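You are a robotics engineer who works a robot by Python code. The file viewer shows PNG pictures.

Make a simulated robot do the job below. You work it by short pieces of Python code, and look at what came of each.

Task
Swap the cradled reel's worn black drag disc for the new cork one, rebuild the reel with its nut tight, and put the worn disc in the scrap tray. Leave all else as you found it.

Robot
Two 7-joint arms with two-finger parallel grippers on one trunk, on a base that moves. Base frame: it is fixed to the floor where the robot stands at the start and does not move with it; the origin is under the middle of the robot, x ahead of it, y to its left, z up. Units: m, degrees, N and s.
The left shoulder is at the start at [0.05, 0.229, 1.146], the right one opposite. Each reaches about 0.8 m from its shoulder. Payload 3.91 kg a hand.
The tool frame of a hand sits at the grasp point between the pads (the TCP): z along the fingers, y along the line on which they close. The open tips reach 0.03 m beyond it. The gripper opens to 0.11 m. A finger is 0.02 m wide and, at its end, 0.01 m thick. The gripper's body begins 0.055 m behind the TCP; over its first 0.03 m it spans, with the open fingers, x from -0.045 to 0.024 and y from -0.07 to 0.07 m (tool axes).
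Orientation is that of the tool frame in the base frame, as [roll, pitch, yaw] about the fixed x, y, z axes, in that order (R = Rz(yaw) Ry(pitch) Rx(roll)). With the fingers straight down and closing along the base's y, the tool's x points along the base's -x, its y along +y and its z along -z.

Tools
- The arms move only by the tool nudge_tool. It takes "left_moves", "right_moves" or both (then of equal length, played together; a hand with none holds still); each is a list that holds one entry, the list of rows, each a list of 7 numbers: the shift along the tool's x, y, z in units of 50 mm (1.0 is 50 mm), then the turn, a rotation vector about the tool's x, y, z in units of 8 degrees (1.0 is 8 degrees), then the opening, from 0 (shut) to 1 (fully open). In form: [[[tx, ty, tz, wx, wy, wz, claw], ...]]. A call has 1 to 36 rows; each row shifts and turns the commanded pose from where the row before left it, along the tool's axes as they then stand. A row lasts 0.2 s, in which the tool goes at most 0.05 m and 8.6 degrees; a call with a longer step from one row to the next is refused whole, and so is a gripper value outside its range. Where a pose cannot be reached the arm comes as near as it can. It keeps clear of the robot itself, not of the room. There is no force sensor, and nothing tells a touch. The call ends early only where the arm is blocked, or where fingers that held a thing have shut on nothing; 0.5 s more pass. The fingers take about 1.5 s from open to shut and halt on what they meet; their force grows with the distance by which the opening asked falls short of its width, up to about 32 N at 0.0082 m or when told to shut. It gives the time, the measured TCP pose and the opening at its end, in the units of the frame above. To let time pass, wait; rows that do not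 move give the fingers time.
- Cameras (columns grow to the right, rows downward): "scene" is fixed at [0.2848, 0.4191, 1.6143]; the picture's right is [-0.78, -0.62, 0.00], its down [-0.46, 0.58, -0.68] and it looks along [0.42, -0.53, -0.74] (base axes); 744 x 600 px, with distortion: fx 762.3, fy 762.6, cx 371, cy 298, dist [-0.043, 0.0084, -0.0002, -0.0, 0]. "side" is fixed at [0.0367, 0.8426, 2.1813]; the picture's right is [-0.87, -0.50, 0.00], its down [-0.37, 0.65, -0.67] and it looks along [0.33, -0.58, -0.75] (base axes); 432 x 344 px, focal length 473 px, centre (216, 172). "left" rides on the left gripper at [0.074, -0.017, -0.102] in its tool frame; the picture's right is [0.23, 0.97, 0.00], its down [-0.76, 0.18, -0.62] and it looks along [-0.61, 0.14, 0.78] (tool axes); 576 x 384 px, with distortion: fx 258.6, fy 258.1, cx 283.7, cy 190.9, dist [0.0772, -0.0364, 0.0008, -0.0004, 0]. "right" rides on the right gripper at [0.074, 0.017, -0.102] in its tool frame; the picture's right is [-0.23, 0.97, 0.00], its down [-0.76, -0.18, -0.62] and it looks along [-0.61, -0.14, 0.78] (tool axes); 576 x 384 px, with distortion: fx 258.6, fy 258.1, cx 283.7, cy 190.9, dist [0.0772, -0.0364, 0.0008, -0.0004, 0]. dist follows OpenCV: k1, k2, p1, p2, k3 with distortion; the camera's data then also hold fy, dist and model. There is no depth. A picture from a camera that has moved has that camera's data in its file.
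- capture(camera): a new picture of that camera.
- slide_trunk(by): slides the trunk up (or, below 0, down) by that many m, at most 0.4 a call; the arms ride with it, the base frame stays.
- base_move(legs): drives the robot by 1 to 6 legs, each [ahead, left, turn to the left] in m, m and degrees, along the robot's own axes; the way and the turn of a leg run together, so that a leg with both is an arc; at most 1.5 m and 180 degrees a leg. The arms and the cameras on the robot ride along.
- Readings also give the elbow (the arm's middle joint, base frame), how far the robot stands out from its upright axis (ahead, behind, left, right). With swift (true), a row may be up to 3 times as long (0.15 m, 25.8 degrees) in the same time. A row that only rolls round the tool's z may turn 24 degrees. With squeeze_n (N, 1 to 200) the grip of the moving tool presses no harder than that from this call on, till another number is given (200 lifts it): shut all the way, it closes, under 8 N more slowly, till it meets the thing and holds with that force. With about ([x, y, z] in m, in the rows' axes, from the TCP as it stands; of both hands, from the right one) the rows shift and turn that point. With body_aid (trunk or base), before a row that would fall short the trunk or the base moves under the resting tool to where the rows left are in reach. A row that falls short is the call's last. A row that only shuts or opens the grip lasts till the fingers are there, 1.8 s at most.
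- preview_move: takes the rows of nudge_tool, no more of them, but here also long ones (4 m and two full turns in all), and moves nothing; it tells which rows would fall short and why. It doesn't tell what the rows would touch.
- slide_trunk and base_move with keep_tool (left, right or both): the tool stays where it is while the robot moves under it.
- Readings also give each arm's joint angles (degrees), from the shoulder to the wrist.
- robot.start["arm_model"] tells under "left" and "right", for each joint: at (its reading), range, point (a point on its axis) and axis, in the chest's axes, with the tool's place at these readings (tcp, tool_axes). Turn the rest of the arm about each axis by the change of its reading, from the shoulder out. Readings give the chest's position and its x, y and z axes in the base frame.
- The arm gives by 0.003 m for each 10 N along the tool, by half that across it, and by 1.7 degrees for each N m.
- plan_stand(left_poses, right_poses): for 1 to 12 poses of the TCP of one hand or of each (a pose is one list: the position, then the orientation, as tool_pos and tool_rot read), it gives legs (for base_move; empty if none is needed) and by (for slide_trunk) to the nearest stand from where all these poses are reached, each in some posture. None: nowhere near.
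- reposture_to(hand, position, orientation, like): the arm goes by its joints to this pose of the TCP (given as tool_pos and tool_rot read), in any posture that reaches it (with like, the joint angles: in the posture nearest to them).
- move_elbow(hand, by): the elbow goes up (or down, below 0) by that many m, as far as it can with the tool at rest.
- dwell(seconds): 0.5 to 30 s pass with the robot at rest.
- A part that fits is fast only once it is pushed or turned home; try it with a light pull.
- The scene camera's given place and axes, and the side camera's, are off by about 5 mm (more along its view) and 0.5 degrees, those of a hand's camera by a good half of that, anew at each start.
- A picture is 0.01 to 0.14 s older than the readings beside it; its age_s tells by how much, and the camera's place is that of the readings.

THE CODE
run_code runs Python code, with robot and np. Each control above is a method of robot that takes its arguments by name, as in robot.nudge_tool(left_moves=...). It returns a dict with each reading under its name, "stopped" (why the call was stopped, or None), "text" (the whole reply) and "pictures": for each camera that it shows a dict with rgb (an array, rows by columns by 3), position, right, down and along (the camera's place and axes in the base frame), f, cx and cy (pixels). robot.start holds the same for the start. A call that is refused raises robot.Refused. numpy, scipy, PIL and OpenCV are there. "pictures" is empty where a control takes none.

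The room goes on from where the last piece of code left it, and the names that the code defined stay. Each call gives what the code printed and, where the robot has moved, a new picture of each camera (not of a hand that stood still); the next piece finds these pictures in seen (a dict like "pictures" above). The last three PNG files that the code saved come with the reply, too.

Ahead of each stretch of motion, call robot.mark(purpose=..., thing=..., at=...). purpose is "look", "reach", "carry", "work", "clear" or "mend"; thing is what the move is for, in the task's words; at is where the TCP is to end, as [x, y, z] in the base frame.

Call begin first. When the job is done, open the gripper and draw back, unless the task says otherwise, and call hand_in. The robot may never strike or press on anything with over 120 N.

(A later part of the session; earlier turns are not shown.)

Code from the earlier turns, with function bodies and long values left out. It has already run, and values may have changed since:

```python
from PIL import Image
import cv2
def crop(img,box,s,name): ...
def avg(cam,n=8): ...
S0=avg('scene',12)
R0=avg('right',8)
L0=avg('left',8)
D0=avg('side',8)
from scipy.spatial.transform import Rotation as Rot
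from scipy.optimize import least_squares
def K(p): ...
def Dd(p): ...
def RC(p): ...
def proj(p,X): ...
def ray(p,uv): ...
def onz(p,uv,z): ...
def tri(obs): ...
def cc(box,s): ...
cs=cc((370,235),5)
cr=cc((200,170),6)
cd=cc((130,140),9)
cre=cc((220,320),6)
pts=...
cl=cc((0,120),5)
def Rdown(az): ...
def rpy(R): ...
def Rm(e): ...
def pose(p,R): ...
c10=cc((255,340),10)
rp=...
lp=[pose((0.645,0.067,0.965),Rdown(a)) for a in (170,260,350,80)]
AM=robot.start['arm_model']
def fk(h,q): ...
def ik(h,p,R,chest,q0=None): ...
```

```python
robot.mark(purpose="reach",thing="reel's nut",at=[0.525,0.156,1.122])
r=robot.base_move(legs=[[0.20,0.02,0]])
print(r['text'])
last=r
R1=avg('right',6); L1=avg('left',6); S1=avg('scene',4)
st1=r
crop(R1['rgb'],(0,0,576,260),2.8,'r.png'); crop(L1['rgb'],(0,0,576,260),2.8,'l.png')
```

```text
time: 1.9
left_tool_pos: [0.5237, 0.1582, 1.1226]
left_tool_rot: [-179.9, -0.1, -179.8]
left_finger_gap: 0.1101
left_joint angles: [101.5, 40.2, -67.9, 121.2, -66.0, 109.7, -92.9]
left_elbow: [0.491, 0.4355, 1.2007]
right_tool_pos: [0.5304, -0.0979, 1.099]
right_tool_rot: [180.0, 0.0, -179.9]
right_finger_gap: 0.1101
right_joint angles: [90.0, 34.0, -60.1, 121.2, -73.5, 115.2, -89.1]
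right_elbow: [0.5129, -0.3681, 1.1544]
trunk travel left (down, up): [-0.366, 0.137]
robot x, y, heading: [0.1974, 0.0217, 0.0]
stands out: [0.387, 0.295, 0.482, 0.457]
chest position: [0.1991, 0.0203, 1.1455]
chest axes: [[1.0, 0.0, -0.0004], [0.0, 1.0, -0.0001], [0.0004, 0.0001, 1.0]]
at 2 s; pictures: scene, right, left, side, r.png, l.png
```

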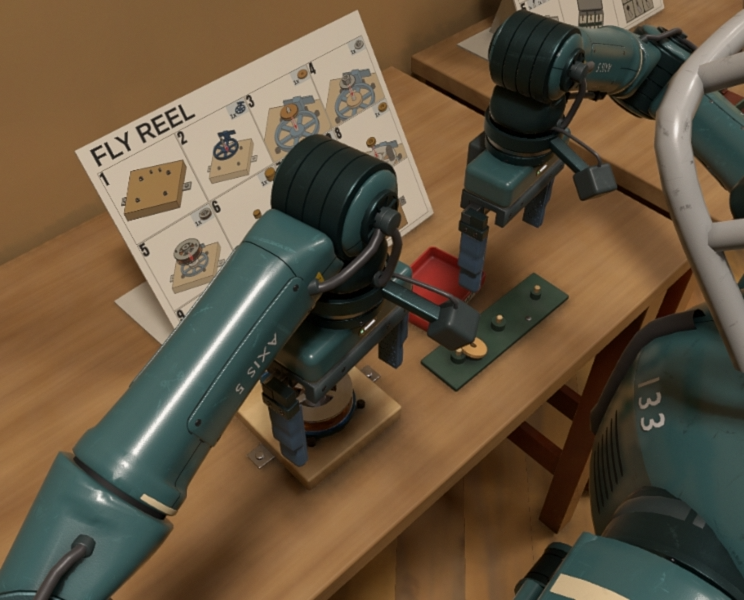

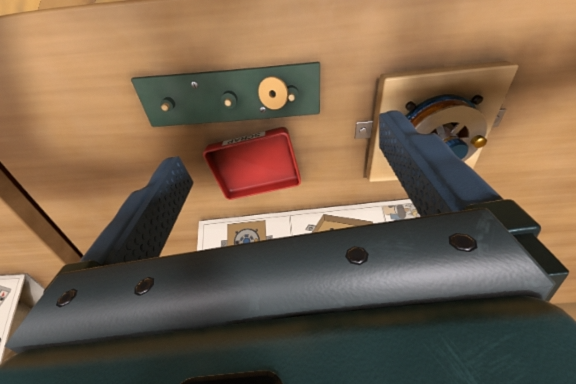

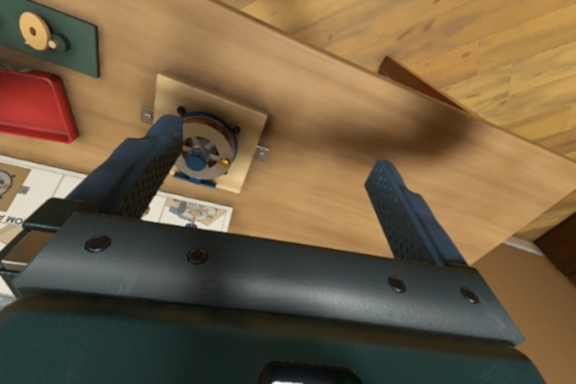

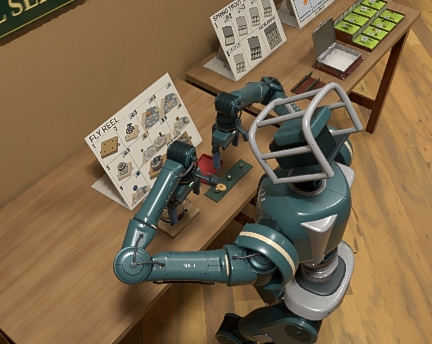

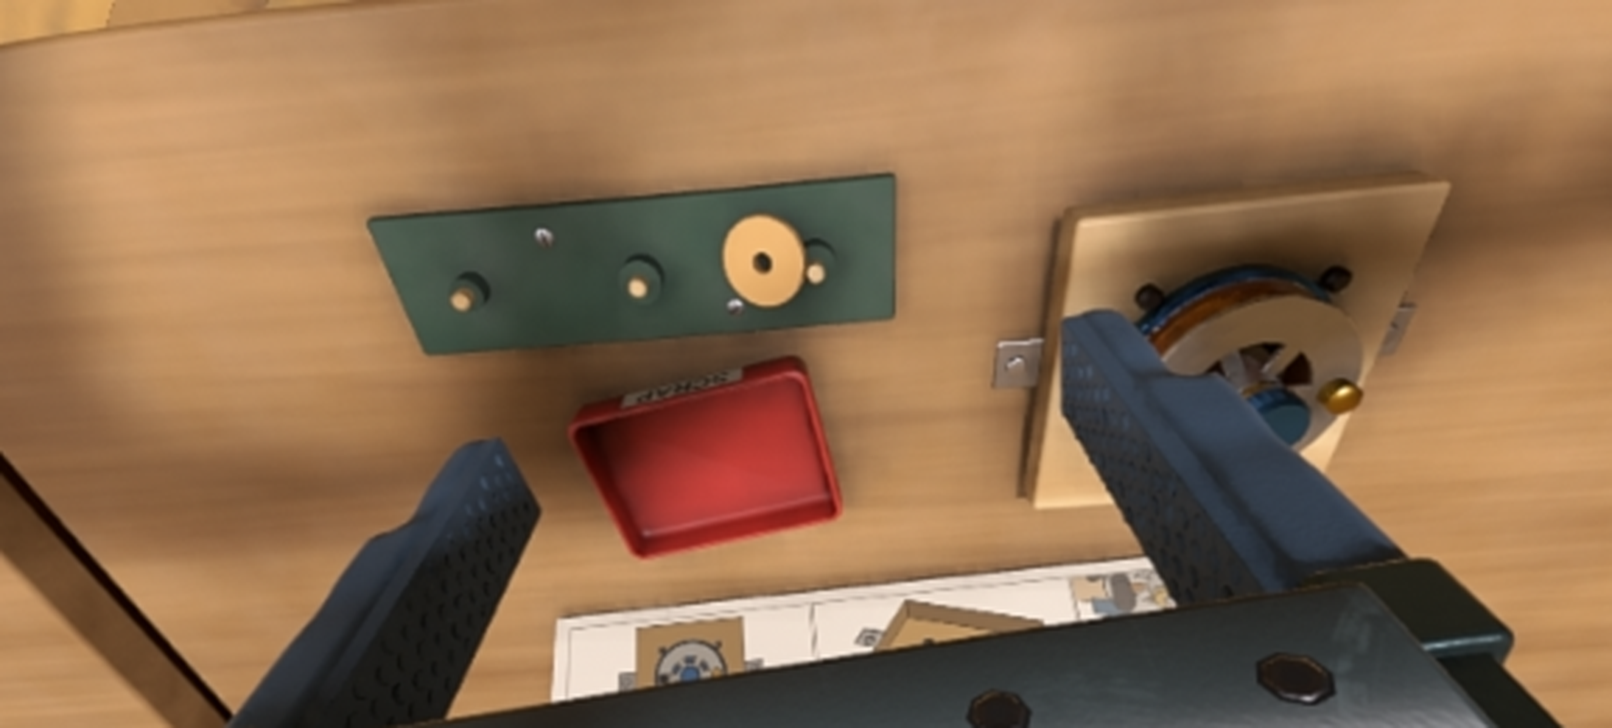

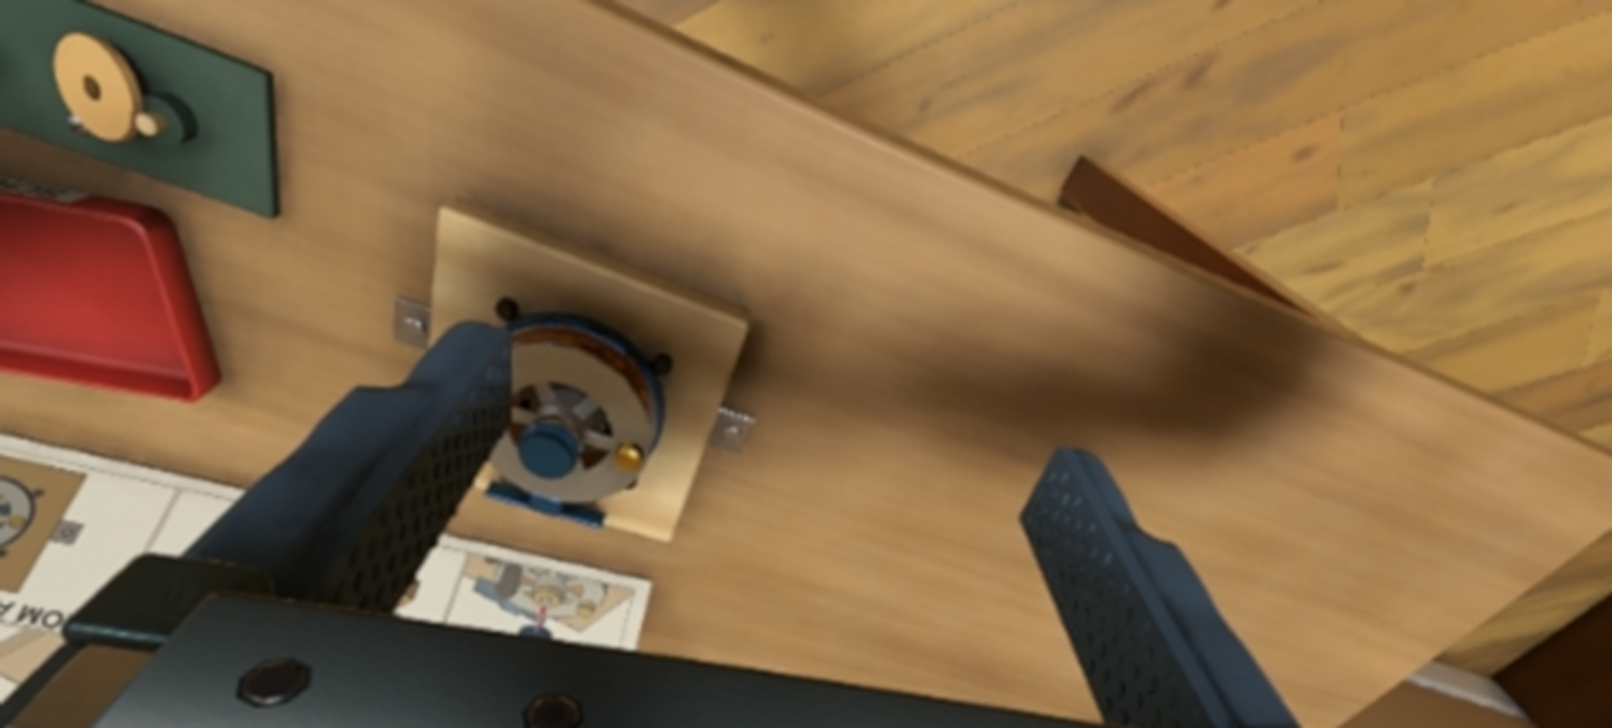

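```python
print(R1['position']-R0['position'],L1['position']-L0['position'])
print(R1['along'],R0['along'],L1['along'],L0['along'])
def grid(img,box,s,name,marks=None,step=10):
    im=Image.fromarray(np.clip(img,0,255).astype(np.uint8)).crop(box); im=np.array(im.resize((int(im.width*s),int(im.height*s)),Image.BICUBIC))
    if marks is not None:
        for m in marks:
            col=(0,255,0)
            if isinstance(m,tuple): m,col=m
            for u,v in np.atleast_2d(m):
                cv2.circle(im,(int(round((u+0.5-box[0])*s)),int(round((v+0.5-box[1])*s))),1,col,-1)
    if name: Image.fromarray(im).save(name)
    return im
grid(R1['rgb'],(125,55,330,135),8,'a.png'); grid(R1['rgb'],(345,55,525,190),8,'b.png'); grid(L1['rgb'],(10,5,280,200),6,'c.png')
```

```text
[0.1969 0.0212 0.0004] [ 0.1993  0.0206 -0.001 ]
[ 0.6071 -0.139  -0.7824] [ 0.6072 -0.1395 -0.7823] [ 0.606   0.1416 -0.7827] [ 0.6072  0.142  -0.7817]
at 2 s; pictures: a.png, b.png, c.png
```

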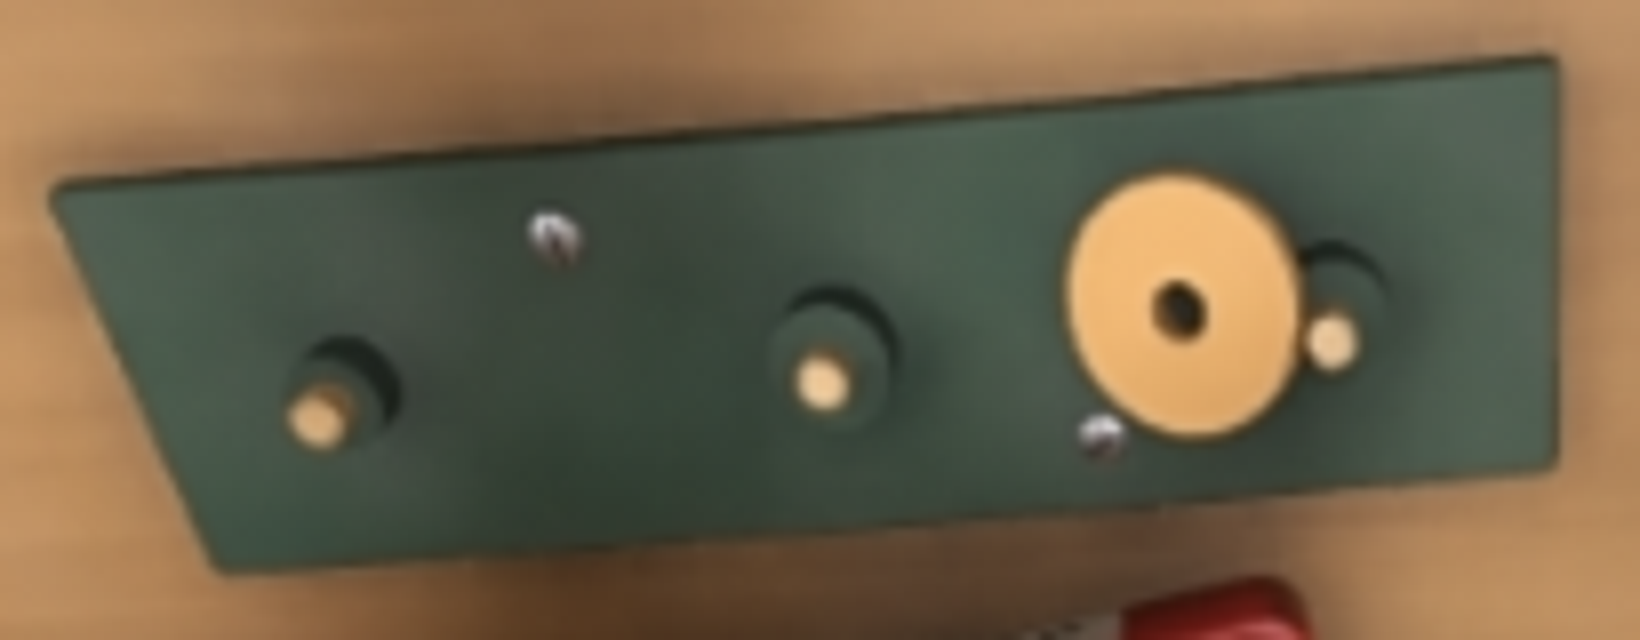

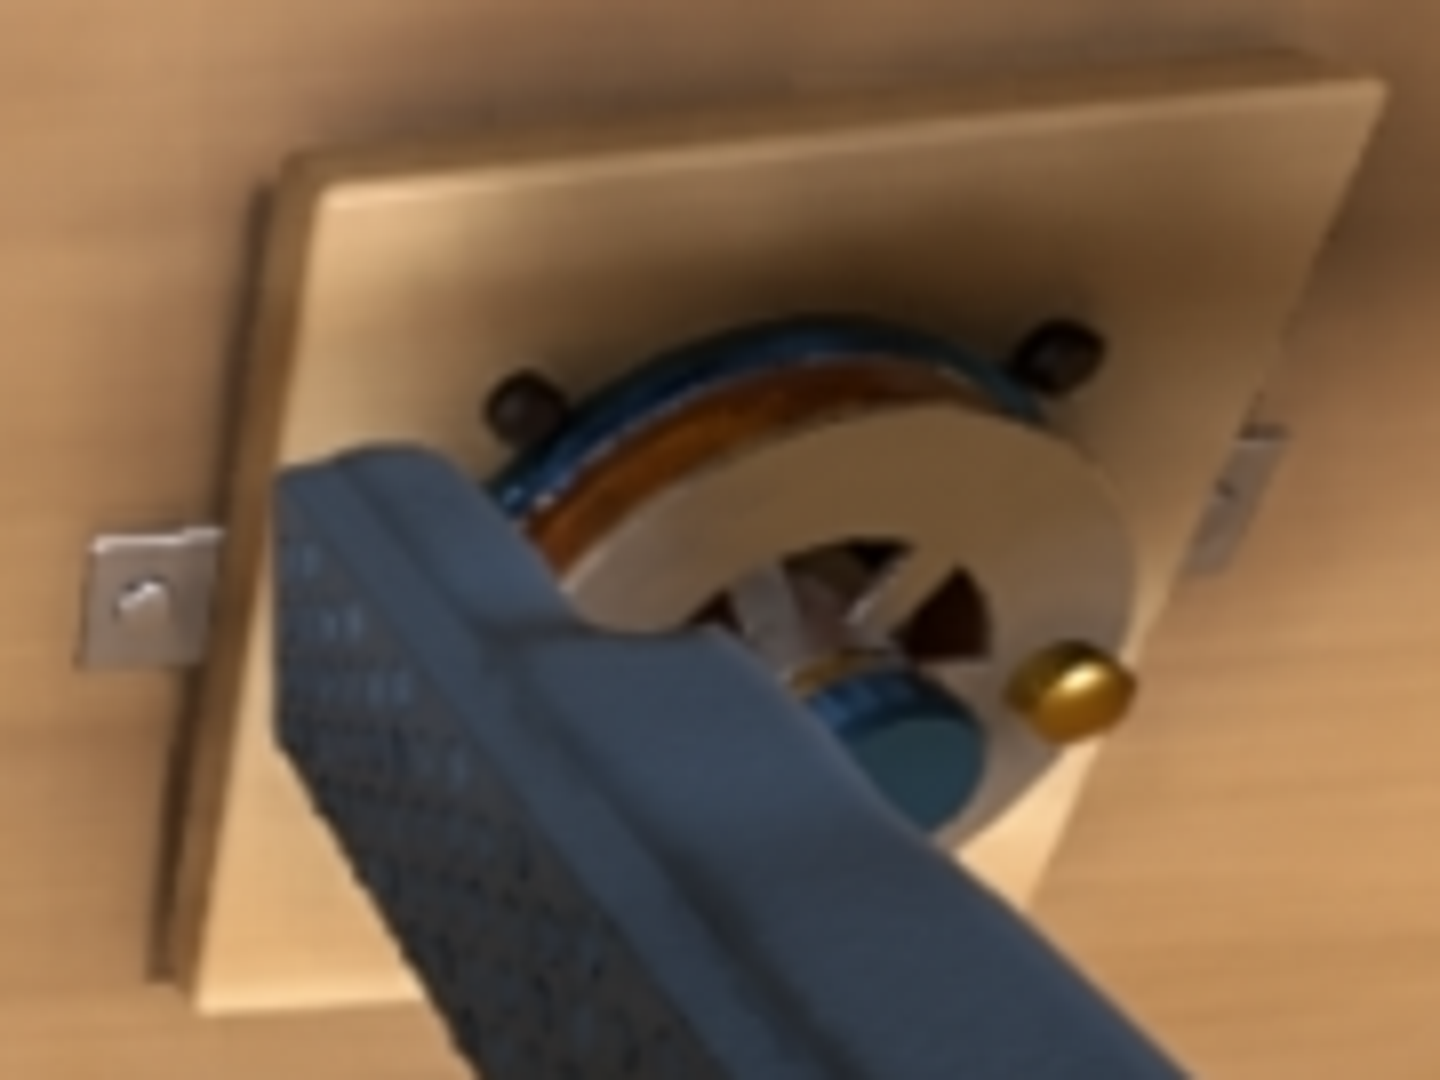

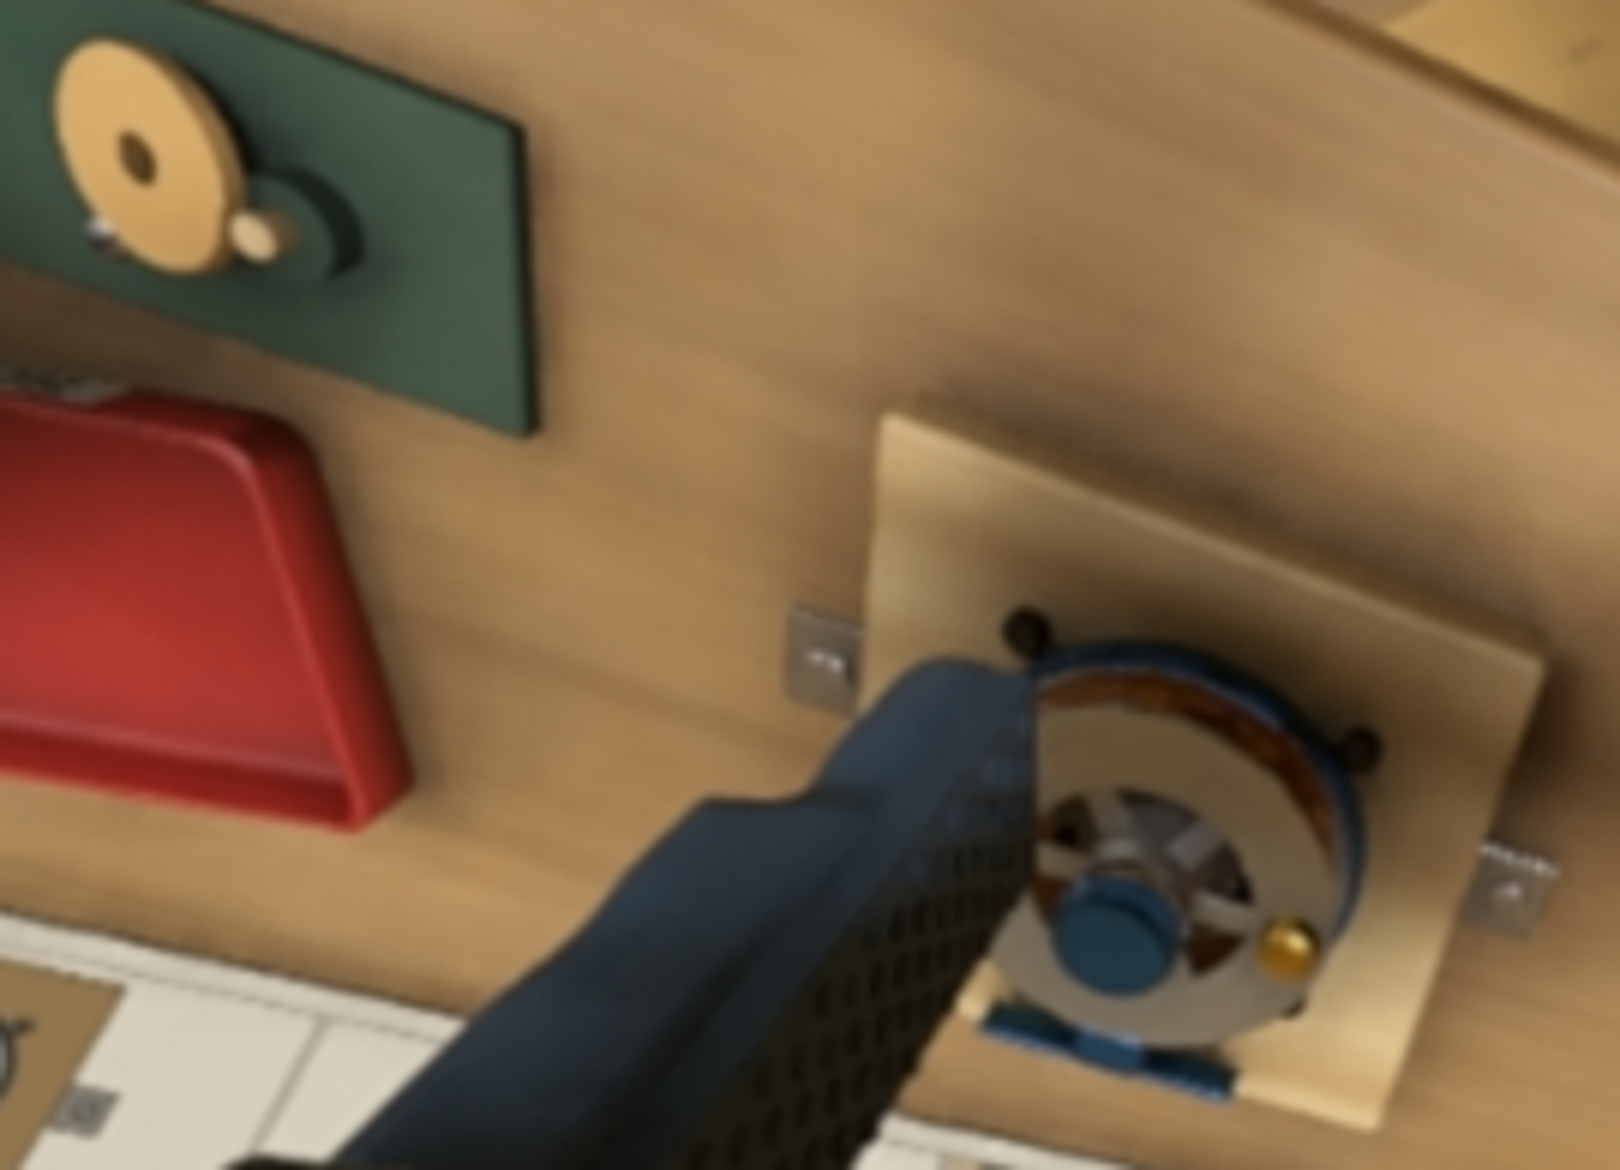

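```python
def ex(w): return Rot.from_rotvec(w).as_matrix()
def lg(R): return Rot.from_matrix(R).as_rotvec()
def tp(st,h): return np.array(st[h+'_tool_pos']),Rm(st[h+'_tool_rot'])
V={}
def addview(name,cam,p,st=None):
    V[name]=dict(cam=cam,pic=p,st=st)
addview('S0','scene',S0); addview('D0','side',D0)
addview('R0','right',R0,robot.start); addview('L0','left',L0,robot.start); addview('R1','right',R1,st1); addview('L1','left',L1,st1)
NOM={}
def calcnom():
    ts=[];Rs=[]
    F=np.diag([1,-1,1.]); G=np.diag([-1,1,1.])
    for v in V.values():
        if v['cam'] in('left','right'):
            p,R=tp(v['st'],v['cam']); t=R.T@(v['pic']['position']-p); Q=R.T@RC(v['pic'])
            if v['cam']=='left': t=F@t; Q=F@Q@G
            ts.append(t);Rs.append(Q)
    t=np.array([0.0738,0.017,-0.1023]); Q=Rot.from_matrix(Rs).mean().as_matrix()
    NOM['right']=(t,Q); NOM['left']=(F@t,F@Q@G); return np.mean(ts,0),np.std(ts,0)
print(calcnom())
ca=cc((125,55),8); cb=cc((345,55),8); c_c=cc((10,5),6); c13=cc((435,300),13)
OBS={'peg1':{'S0':c13(309,645),'R0':cr(775,270),'D0':cd(779,438),'R1':ca(1332,342),'L1':c_c(254,237)},
'peg2':{'S0':c13(839,226),'R0':cr(498,288),'D0':cd(894,327),'L0':cl(247,265),'R1':ca(822,383)},
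'peg3':{'S0':cs(836,263),'R0':cr(227,305),'R1':ca(314,423)},
'c1':{'S0':cs(432,772),'R0':cr(897,134),'D0':cd(786,560),'R1':ca(1560,60),'L1':c_c(513,130)},
'c2':{'S0':cs(254,632),'R0':cr(886,291),'D0':cd(668,488),'R1':ca(1560,470),'L1':c_c(526,438)},
'c3':{'S0':cs(818,187),'R0':cr(142,339),'D0':cd(995,170),'R1':ca(218,576)},
'c4':{'S0':cs(994,304),'R0':cr(94,190),'R1':ca(46,191)},
'cork':{'S0':c13(497,586),'R0':cr(691,248),'D0':cd(822,420),'R1':ca(1180,310),'L1':c_c(137,158)},
'k1':{'S0':cre(1088,520),'R0':cr(1180,207),'D0':cd(628,627),'L0':cl(893,401),'R1':cb(322,187),'L1':c_c(884,413)},
'k2':{'S0':cre(533,968),'D0':cd(388,866),'L0':cl(1286,504),'R1':cb(1388,80),'L1':c_c(1543,662)},
'k3':{'S0':cre(48,484),'D0':cd(101,675),'L1':c_c(1379,1130)},
'k4':{'S0':cre(594,96),'D0':cd(346,448),'R1':cb(197,1013)},
'nut':{'S0':c10(577,348),'D0':cd(360,562),'L1':c_c(1112,947)},
}
FLAT=[['peg1','peg2','peg3'],['c1','c2','c3','c4'],['k1','k2','k3','k4']]
CAM={}; PT={}; MOUNT={}; TOOL={}
EXTRA=[]
def mkcam(p,pos,R):
    q=dict(p); q['position']=pos; q['right'],q['down'],q['along']=R.T; return q
def toolprior(v):
    h=v['cam']; p,R=tp(v['st'],h); t,Q=NOM[h]; R2=RC(v['pic'])@Q.T; Rr=Rot.from_matrix([R,R2]).mean().as_matrix()
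    return (p+v['pic']['position']-Rr@t)/2,Rr
def BA(verbose=True):
    names=[n for n in V if any(n in o for o in OBS.values())]; hv=[n for n in names if V[n]['cam'] in('left','right')]; cams=['scene','side','left','right']; pn=list(OBS)
    pri={n:toolprior(V[n]) for n in hv}
    X0=[PT[k] if k in PT else tri([(CAM.get(n,V[n]['pic']),uv) for n,uv in OBS[k].items()])[0] for k in pn]
    def unpack(x):
        cc_={c:x[6*i:6*i+6] for i,c in enumerate(cams)}; o=24; C={};T={}
        M={h:(NOM[h][0]+cc_[h][:3],NOM[h][1]@ex(cc_[h][3:])) for h in('left','right')}
        for n in names:
            v=V[n]; c=v['cam']
            if n in hv:
                d=x[o:o+6]; o+=6; p=pri[n][0]+d[:3]; R=ex(d[3:])@pri[n][1]; T[n]=(p,R); C[n]=mkcam(v['pic'],p+R@M[c][0],R@M[c][1])
            else: C[n]=mkcam(v['pic'],v['pic']['position']+RC(v['pic'])@cc_[c][:3],RC(v['pic'])@ex(cc_[c][3:]))
        return C,dict(zip(pn,x[o:].reshape(-1,3))),M,T
    sig=np.r_[[.005,.005,.01,.009,.009,.009]*2,[.003,.003,.004,.005,.005,.005]*2,[.0005,.0005,.0005,.0008,.0008,.0008]*len(hv)]
    def f(x):
        C,P,M,T=unpack(x); r=[x[:len(sig)]/sig]
        for n in names:
            ks=[k for k in pn if n in OBS[k]]
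            r.append(((proj(C[n],[P[k] for k in ks])-np.array([OBS[k][n] for k in ks]))/0.35).ravel())
        for g in FLAT:
            z=np.array([P[k][2] for k in g]); r.append((z-z.mean())/0.0002)
        for e in EXTRA: r.append(e(C,P,M,T))
        return np.concatenate(r)
    s=least_squares(f,np.r_[np.zeros(len(sig)),np.ravel(X0)],x_scale=0.001,loss='soft_l1',f_scale=2)
    C,P,M,T=unpack(s.x); CAM.update(C);PT.update(P);MOUNT.update(M);TOOL.update(T)
    sd=np.sqrt(np.diag(np.linalg.inv(s.jac.T@s.jac)))
    if verbose:
        print('cost',s.cost,len(s.fun)-len(s.x))
        for i,c in enumerate(cams): print(c,s.x[6*i:6*i+6],sd[6*i:6*i+6])
        for i,k in enumerate(pn): print(k,P[k],sd[len(sig)+3*i:][:3],{n:np.round(proj(C[n],P[k])[0]-uv,1).tolist() for n,uv in OBS[k].items() if np.abs(proj(C[n],P[k])[0]-uv).max()>0.6})
BA()
```

```text
(array([ 0.0734,  0.0175, -0.103 ]), array([0.0006, 0.0006, 0.0006]))
cost 12.683915231604498 82
scene [ 0.0014  0.002   0.0014  0.0017 -0.0068 -0.0053] [0.0032 0.0035 0.0033 0.0038 0.0035 0.0028]
side [ 0.0026 -0.0005  0.0034  0.0015  0.0051 -0.0023] [0.0048 0.0046 0.0061 0.003  0.0031 0.0039]
left [ 0.0006 -0.0009 -0.0025  0.0038  0.0045  0.0017] [0.0022 0.0022 0.0028 0.0037 0.0036 0.0027]
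right [-0.002   0.0017  0.0012 -0.0018  0.0013 -0.0015] [0.0023 0.0023 0.0029 0.0032 0.0028 0.0025]
peg1 [ 0.562  -0.0934  0.8965] [0.0024 0.0024 0.0031] {}
peg2 [ 0.5513 -0.1677  0.8965] [0.0024 0.0025 0.0031] {}
peg3 [ 0.541  -0.2419  0.8965] [0.0024 0.0026 0.0031] {}
c1 [ 0.5375 -0.055   0.8783] [0.0023 0.0024 0.0031] {}
c2 [ 0.5954 -0.0631  0.8783] [0.0024 0.0024 0.0031] {}
c3 [ 0.5657 -0.2798  0.8783] [0.0025 0.0027 0.0031] {}
c4 [ 0.5072 -0.2714  0.8783] [0.0025 0.0027 0.0031] {}
cork [ 0.5547 -0.1145  0.8906] [0.0024 0.0024 0.0031] {}
k1 [0.5675 0.0126 0.8918] [0.0023 0.0023 0.0031] {}
k2 [0.5864 0.1491 0.8919] [0.0023 0.0024 0.0032] {}
k3 [0.7274 0.1305 0.8919] [0.0026 0.0024 0.0032] {}
k4 [ 0.7097 -0.007   0.8919] [0.0026 0.0025 0.0032] {}
nut [0.6456 0.0716 0.9477] [0.0027 0.0024 0.0036] {}
at 2 s; pictures: none, as the robot has not moved
```

```python
def gam(p,g=0.6): return 255*(p['f32']/255)**g
a=grid(gam(R1),(130,145,210,225),10,None); b=grid(gam(R0),(365,100,445,180),10,None)
Image.fromarray(np.hstack([a,b])).save('a.png')
a=grid(gam(L0),(120,105,200,185),10,None); b=grid(gam(L1),(350,150,430,230),10,None)
Image.fromarray(np.hstack([a,b])).save('b.png')
for h,n in(('right','R1'),('left','L1')):
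    p,R=TOOL[n]
    X=[p+R@np.array([x,y,0.03]) for y in(-.055,.055) for x in(.01,-.01)]
    print(h,proj(CAM[n],X),proj(CAM['S0'],X))
def box(p,R,gap):
    return [p+R@np.array([x,s*(gap/2+y),z]) for s in(1,-1) for y in(0,.01) for x in(.01,-.01) for z in np.linspace(0,0.03,10)]
m=[proj(CAM['S0'],box(*TOOL[n],.11)) for n in('R1','L1')]
grid(gam(S1),(250,130,630,480),4,'c.png',m)
```

```text
right [[182.6294 152.8727]
 [197.8035 180.2084]
 [379.253  110.687 ]
 [379.0386 144.5697]] [[536.2112 231.1256]
 [519.8683 223.1576]
 [478.8021 290.6193]
 [461.7968 281.3707]]
left [[187.0285 113.8489]
 [187.1321 146.6005]
 [377.7338 154.875 ]
 [363.5286 181.3314]] [[393.8684 372.317 ]
 [375.4187 360.705 ]
 [307.329  461.3808]
 [288.3468 447.4059]]
at 2 s; pictures: a.png, b.png, c.png
```

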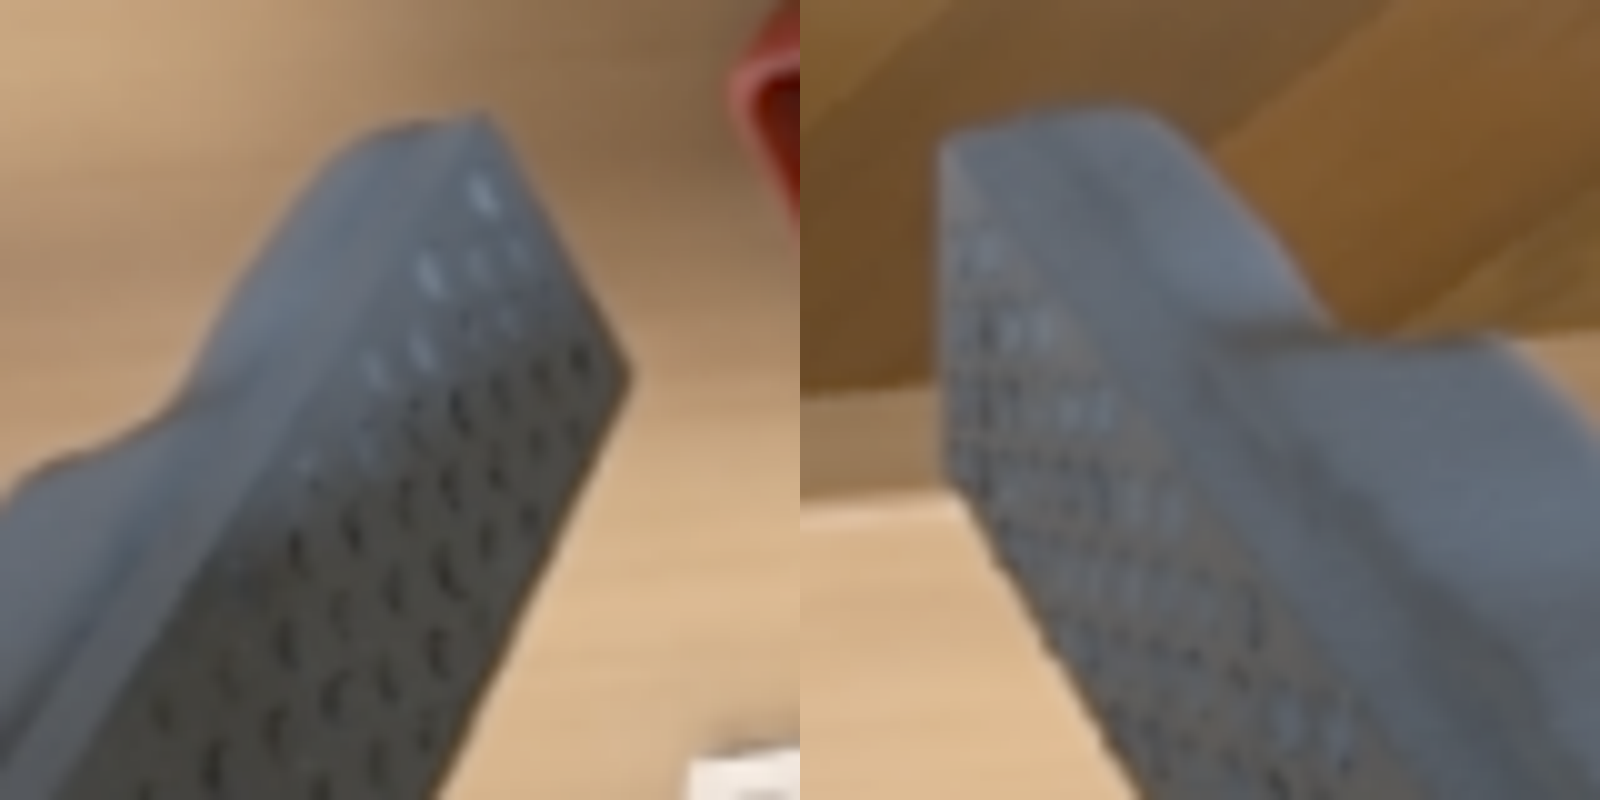

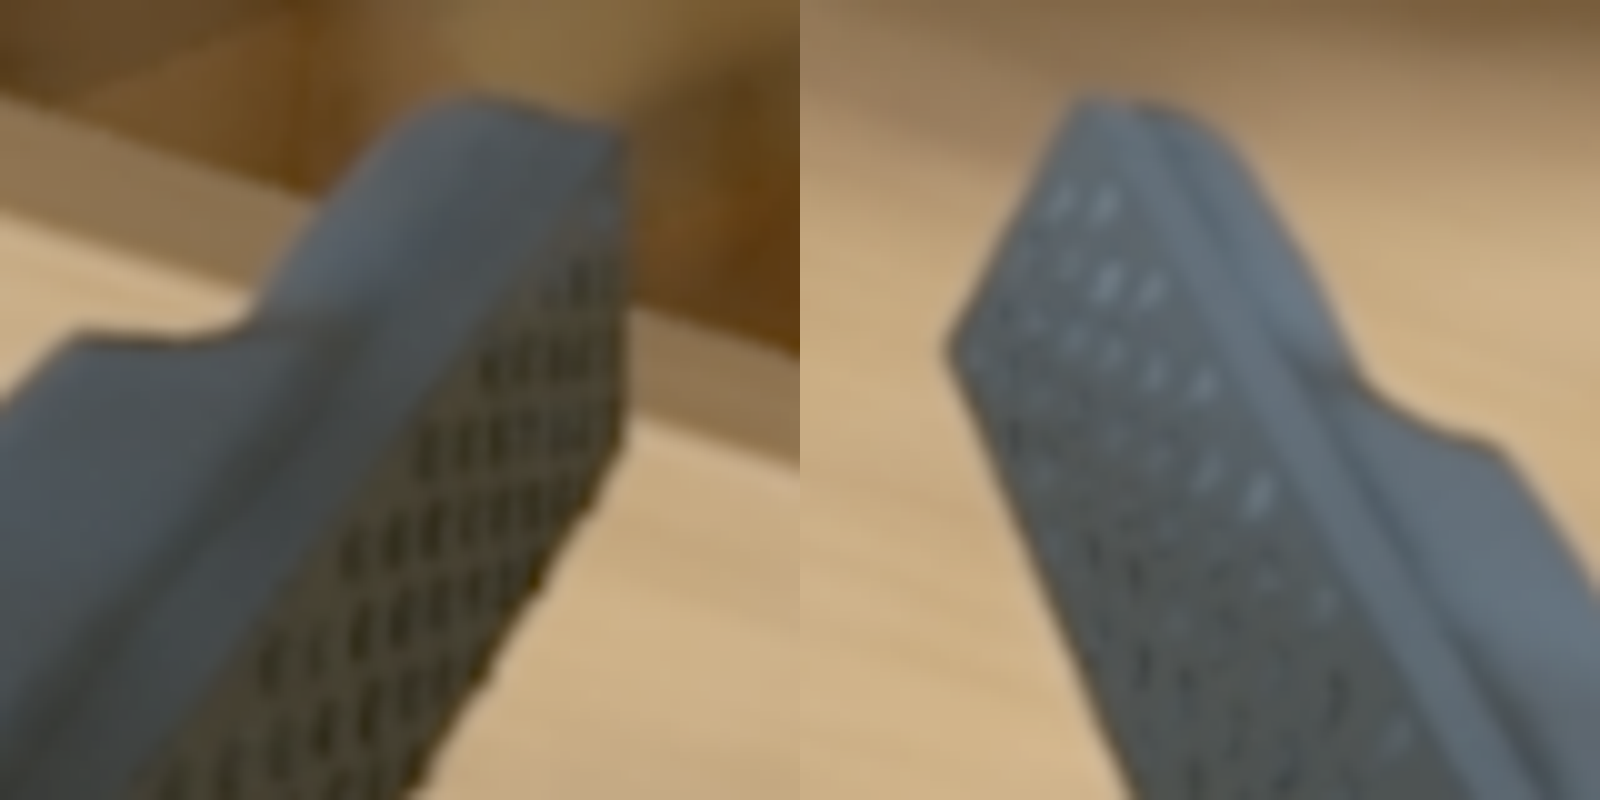

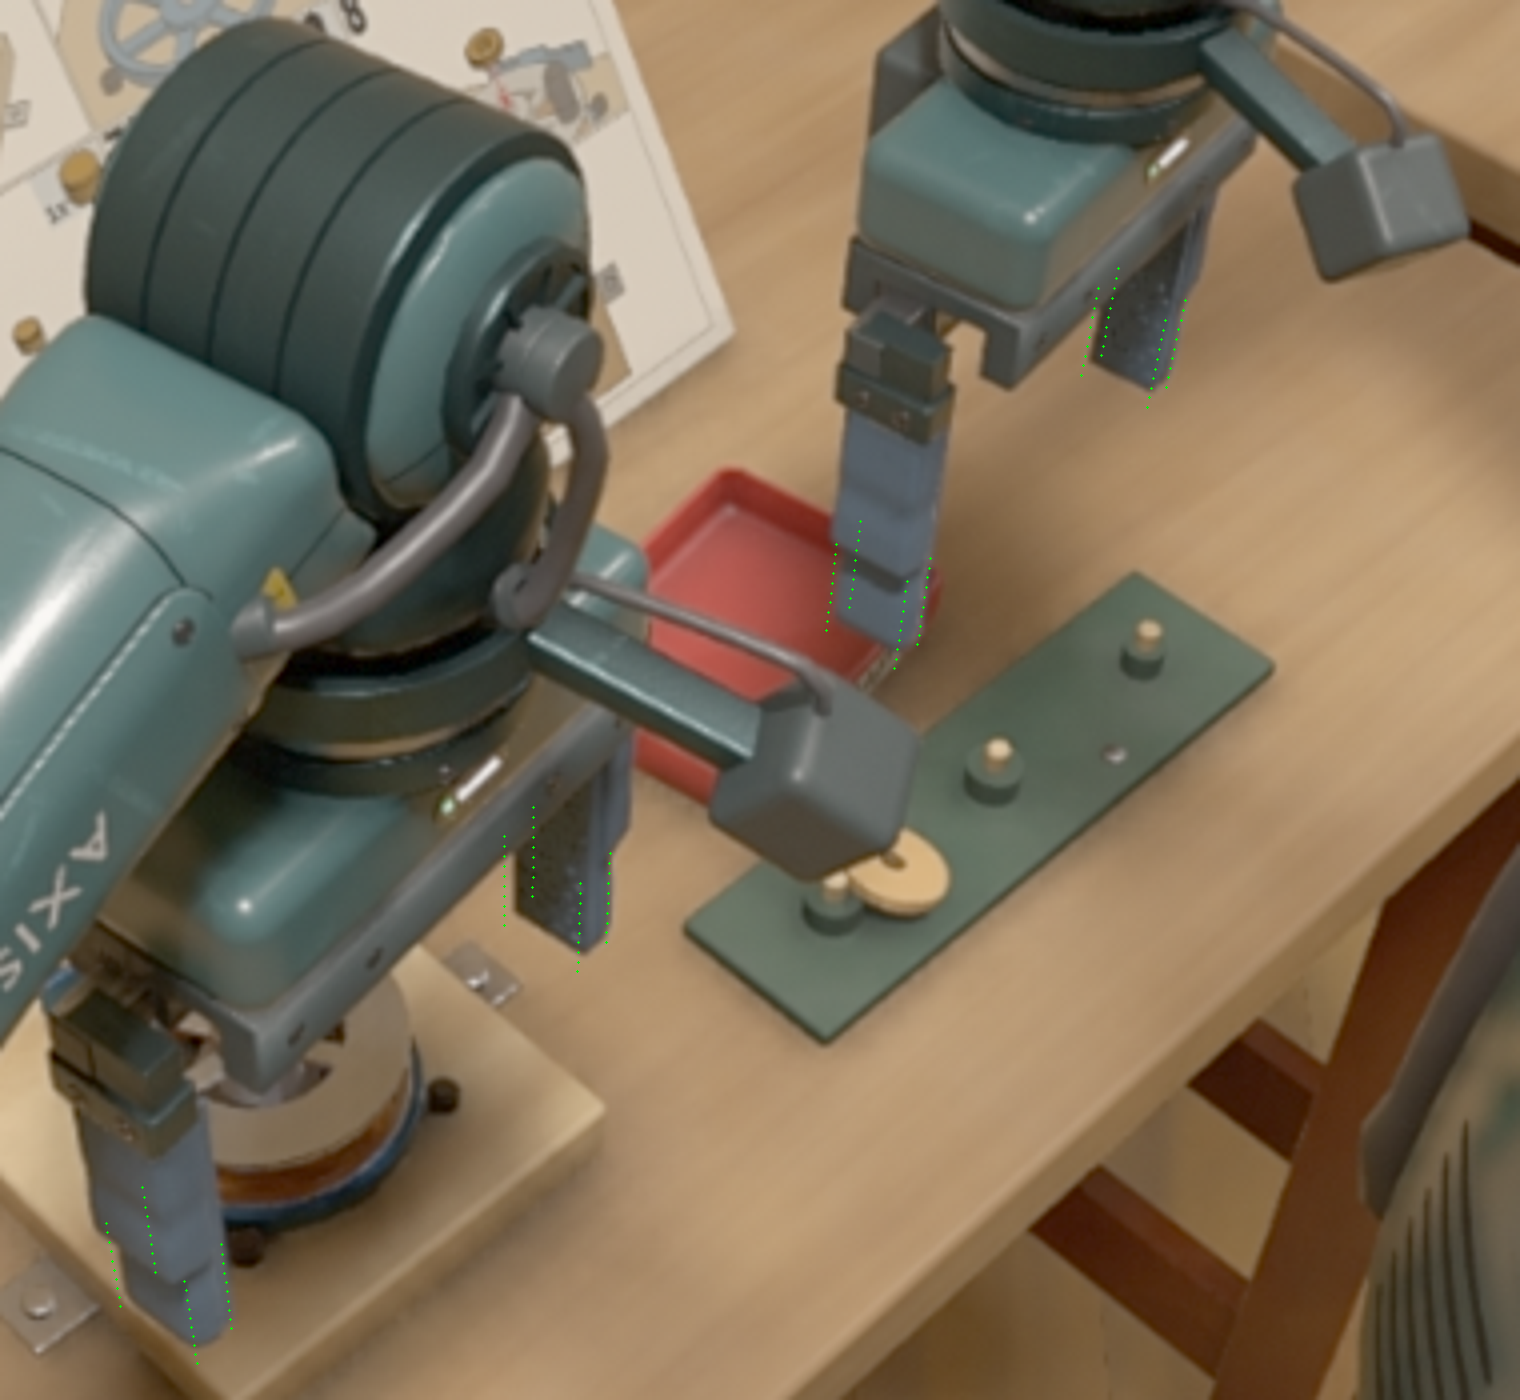

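```python
TIP={'right':[(178.2,155.3),(193.1,182.0),(378.3,113.1),(378.6,147.0)],'left':[(182.7,117.5),(182.5,150.0),(377.0,158.5),(363.7,184.5)]}
TW=0.0098
TX=np.array([[x,y,0.03] for y in(-.055,.055) for x in(TW,-TW)])
def tipres(C,P,M,T):
    r=[]
    for h,n,so in(('right','R1',[(538.0,227.8),(522.5,219.8)]),('left','L1',[(395.3,368.3),(378.0,357.0)])):
        p,R=T[n]; X=p+TX@R.T
        r.append(((proj(C[n],X)-TIP[h])/0.5).ravel()); r.append(((proj(C['S0'],X[:2])-so)/0.6).ravel())
    return np.concatenate(r)
EXTRA[:]=[tipres]
BA()
print(tipres(CAM,PT,MOUNT,TOOL))
def circ(c,r,n=60,R=np.eye(3)):
    t=np.linspace(0,2*np.pi,n,endpoint=False); return np.array(c)+np.stack([r*np.cos(t),r*np.sin(t),0*t],1)@R.T
N=PT['nut']
def reelm(cam,c,L): return [proj(cam,circ([c[0],c[1],z],r,80)) for z,r in L]
Lm=[(N[2],0.012),(N[2]-0.012,0.012),(N[2]-0.028,0.042),(PT['k1'][2],0.045)]
grid(S0['rgb'],(255,340,375,455),10,'a.png',reelm(CAM['S0'],N,Lm))
grid(R1['rgb'],(390,80,500,180),10,'b.png',reelm(CAM['R1'],N,Lm))
```

```text
cost 19.331211900287837 106
scene [-0.001   0.0054  0.0041  0.0015 -0.0057 -0.0066] [0.0017 0.0018 0.002  0.0024 0.0024 0.0019]
side [ 0.0023  0.0001  0.0045 -0.0002  0.0045 -0.0035] [0.0047 0.0045 0.0056 0.0027 0.0028 0.0035]
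left [ 0.0012 -0.      0.0016  0.0016  0.0059  0.0015] [0.0004 0.0004 0.0004 0.0025 0.0021 0.0016]
right [-0.003   0.0029  0.0045 -0.0001  0.0019 -0.0028] [0.0004 0.0004 0.0004 0.0025 0.0023 0.0016]
peg1 [ 0.5626 -0.0919  0.8924] [0.0008 0.0006 0.0011] {}
peg2 [ 0.552  -0.1663  0.8924] [0.0008 0.0007 0.0011] {}
peg3 [ 0.5418 -0.2406  0.8924] [0.0008 0.001  0.0011] {}
c1 [ 0.538  -0.0535  0.8742] [0.0007 0.0006 0.0011] {}
c2 [ 0.5959 -0.0615  0.8743] [0.0009 0.0007 0.0011] {}
c3 [ 0.5664 -0.2784  0.8743] [0.0009 0.0011 0.0011] {}
c4 [ 0.508  -0.2701  0.8743] [0.0008 0.0011 0.0011] {}
cork [ 0.5553 -0.113   0.8864] [0.0008 0.0007 0.0011] {}
k1 [0.5679 0.0142 0.888 ] [0.0007 0.0006 0.0011] {}
k2 [0.5866 0.1508 0.8881] [0.0008 0.0007 0.0011] {}
k3 [0.7277 0.1323 0.888 ] [0.0013 0.0008 0.0011] {}
k4 [ 0.7101 -0.0052  0.888 ] [0.0012 0.0008 0.0011] {}
nut [0.6464 0.0729 0.943 ] [0.0014 0.0009 0.0021] {}
[-0.4883  0.2444  0.6781  1.215   0.3385 -0.3119 -0.6093 -0.6194  0.2898  0.1187 -0.6754  0.4134 -0.4513 -0.6088  0.8333 -0.6224  0.639   0.4365 -1.1181
  0.5899  0.5626  0.0744 -0.9025 -0.0919]
at 2 s; pictures: a.png, b.png
```

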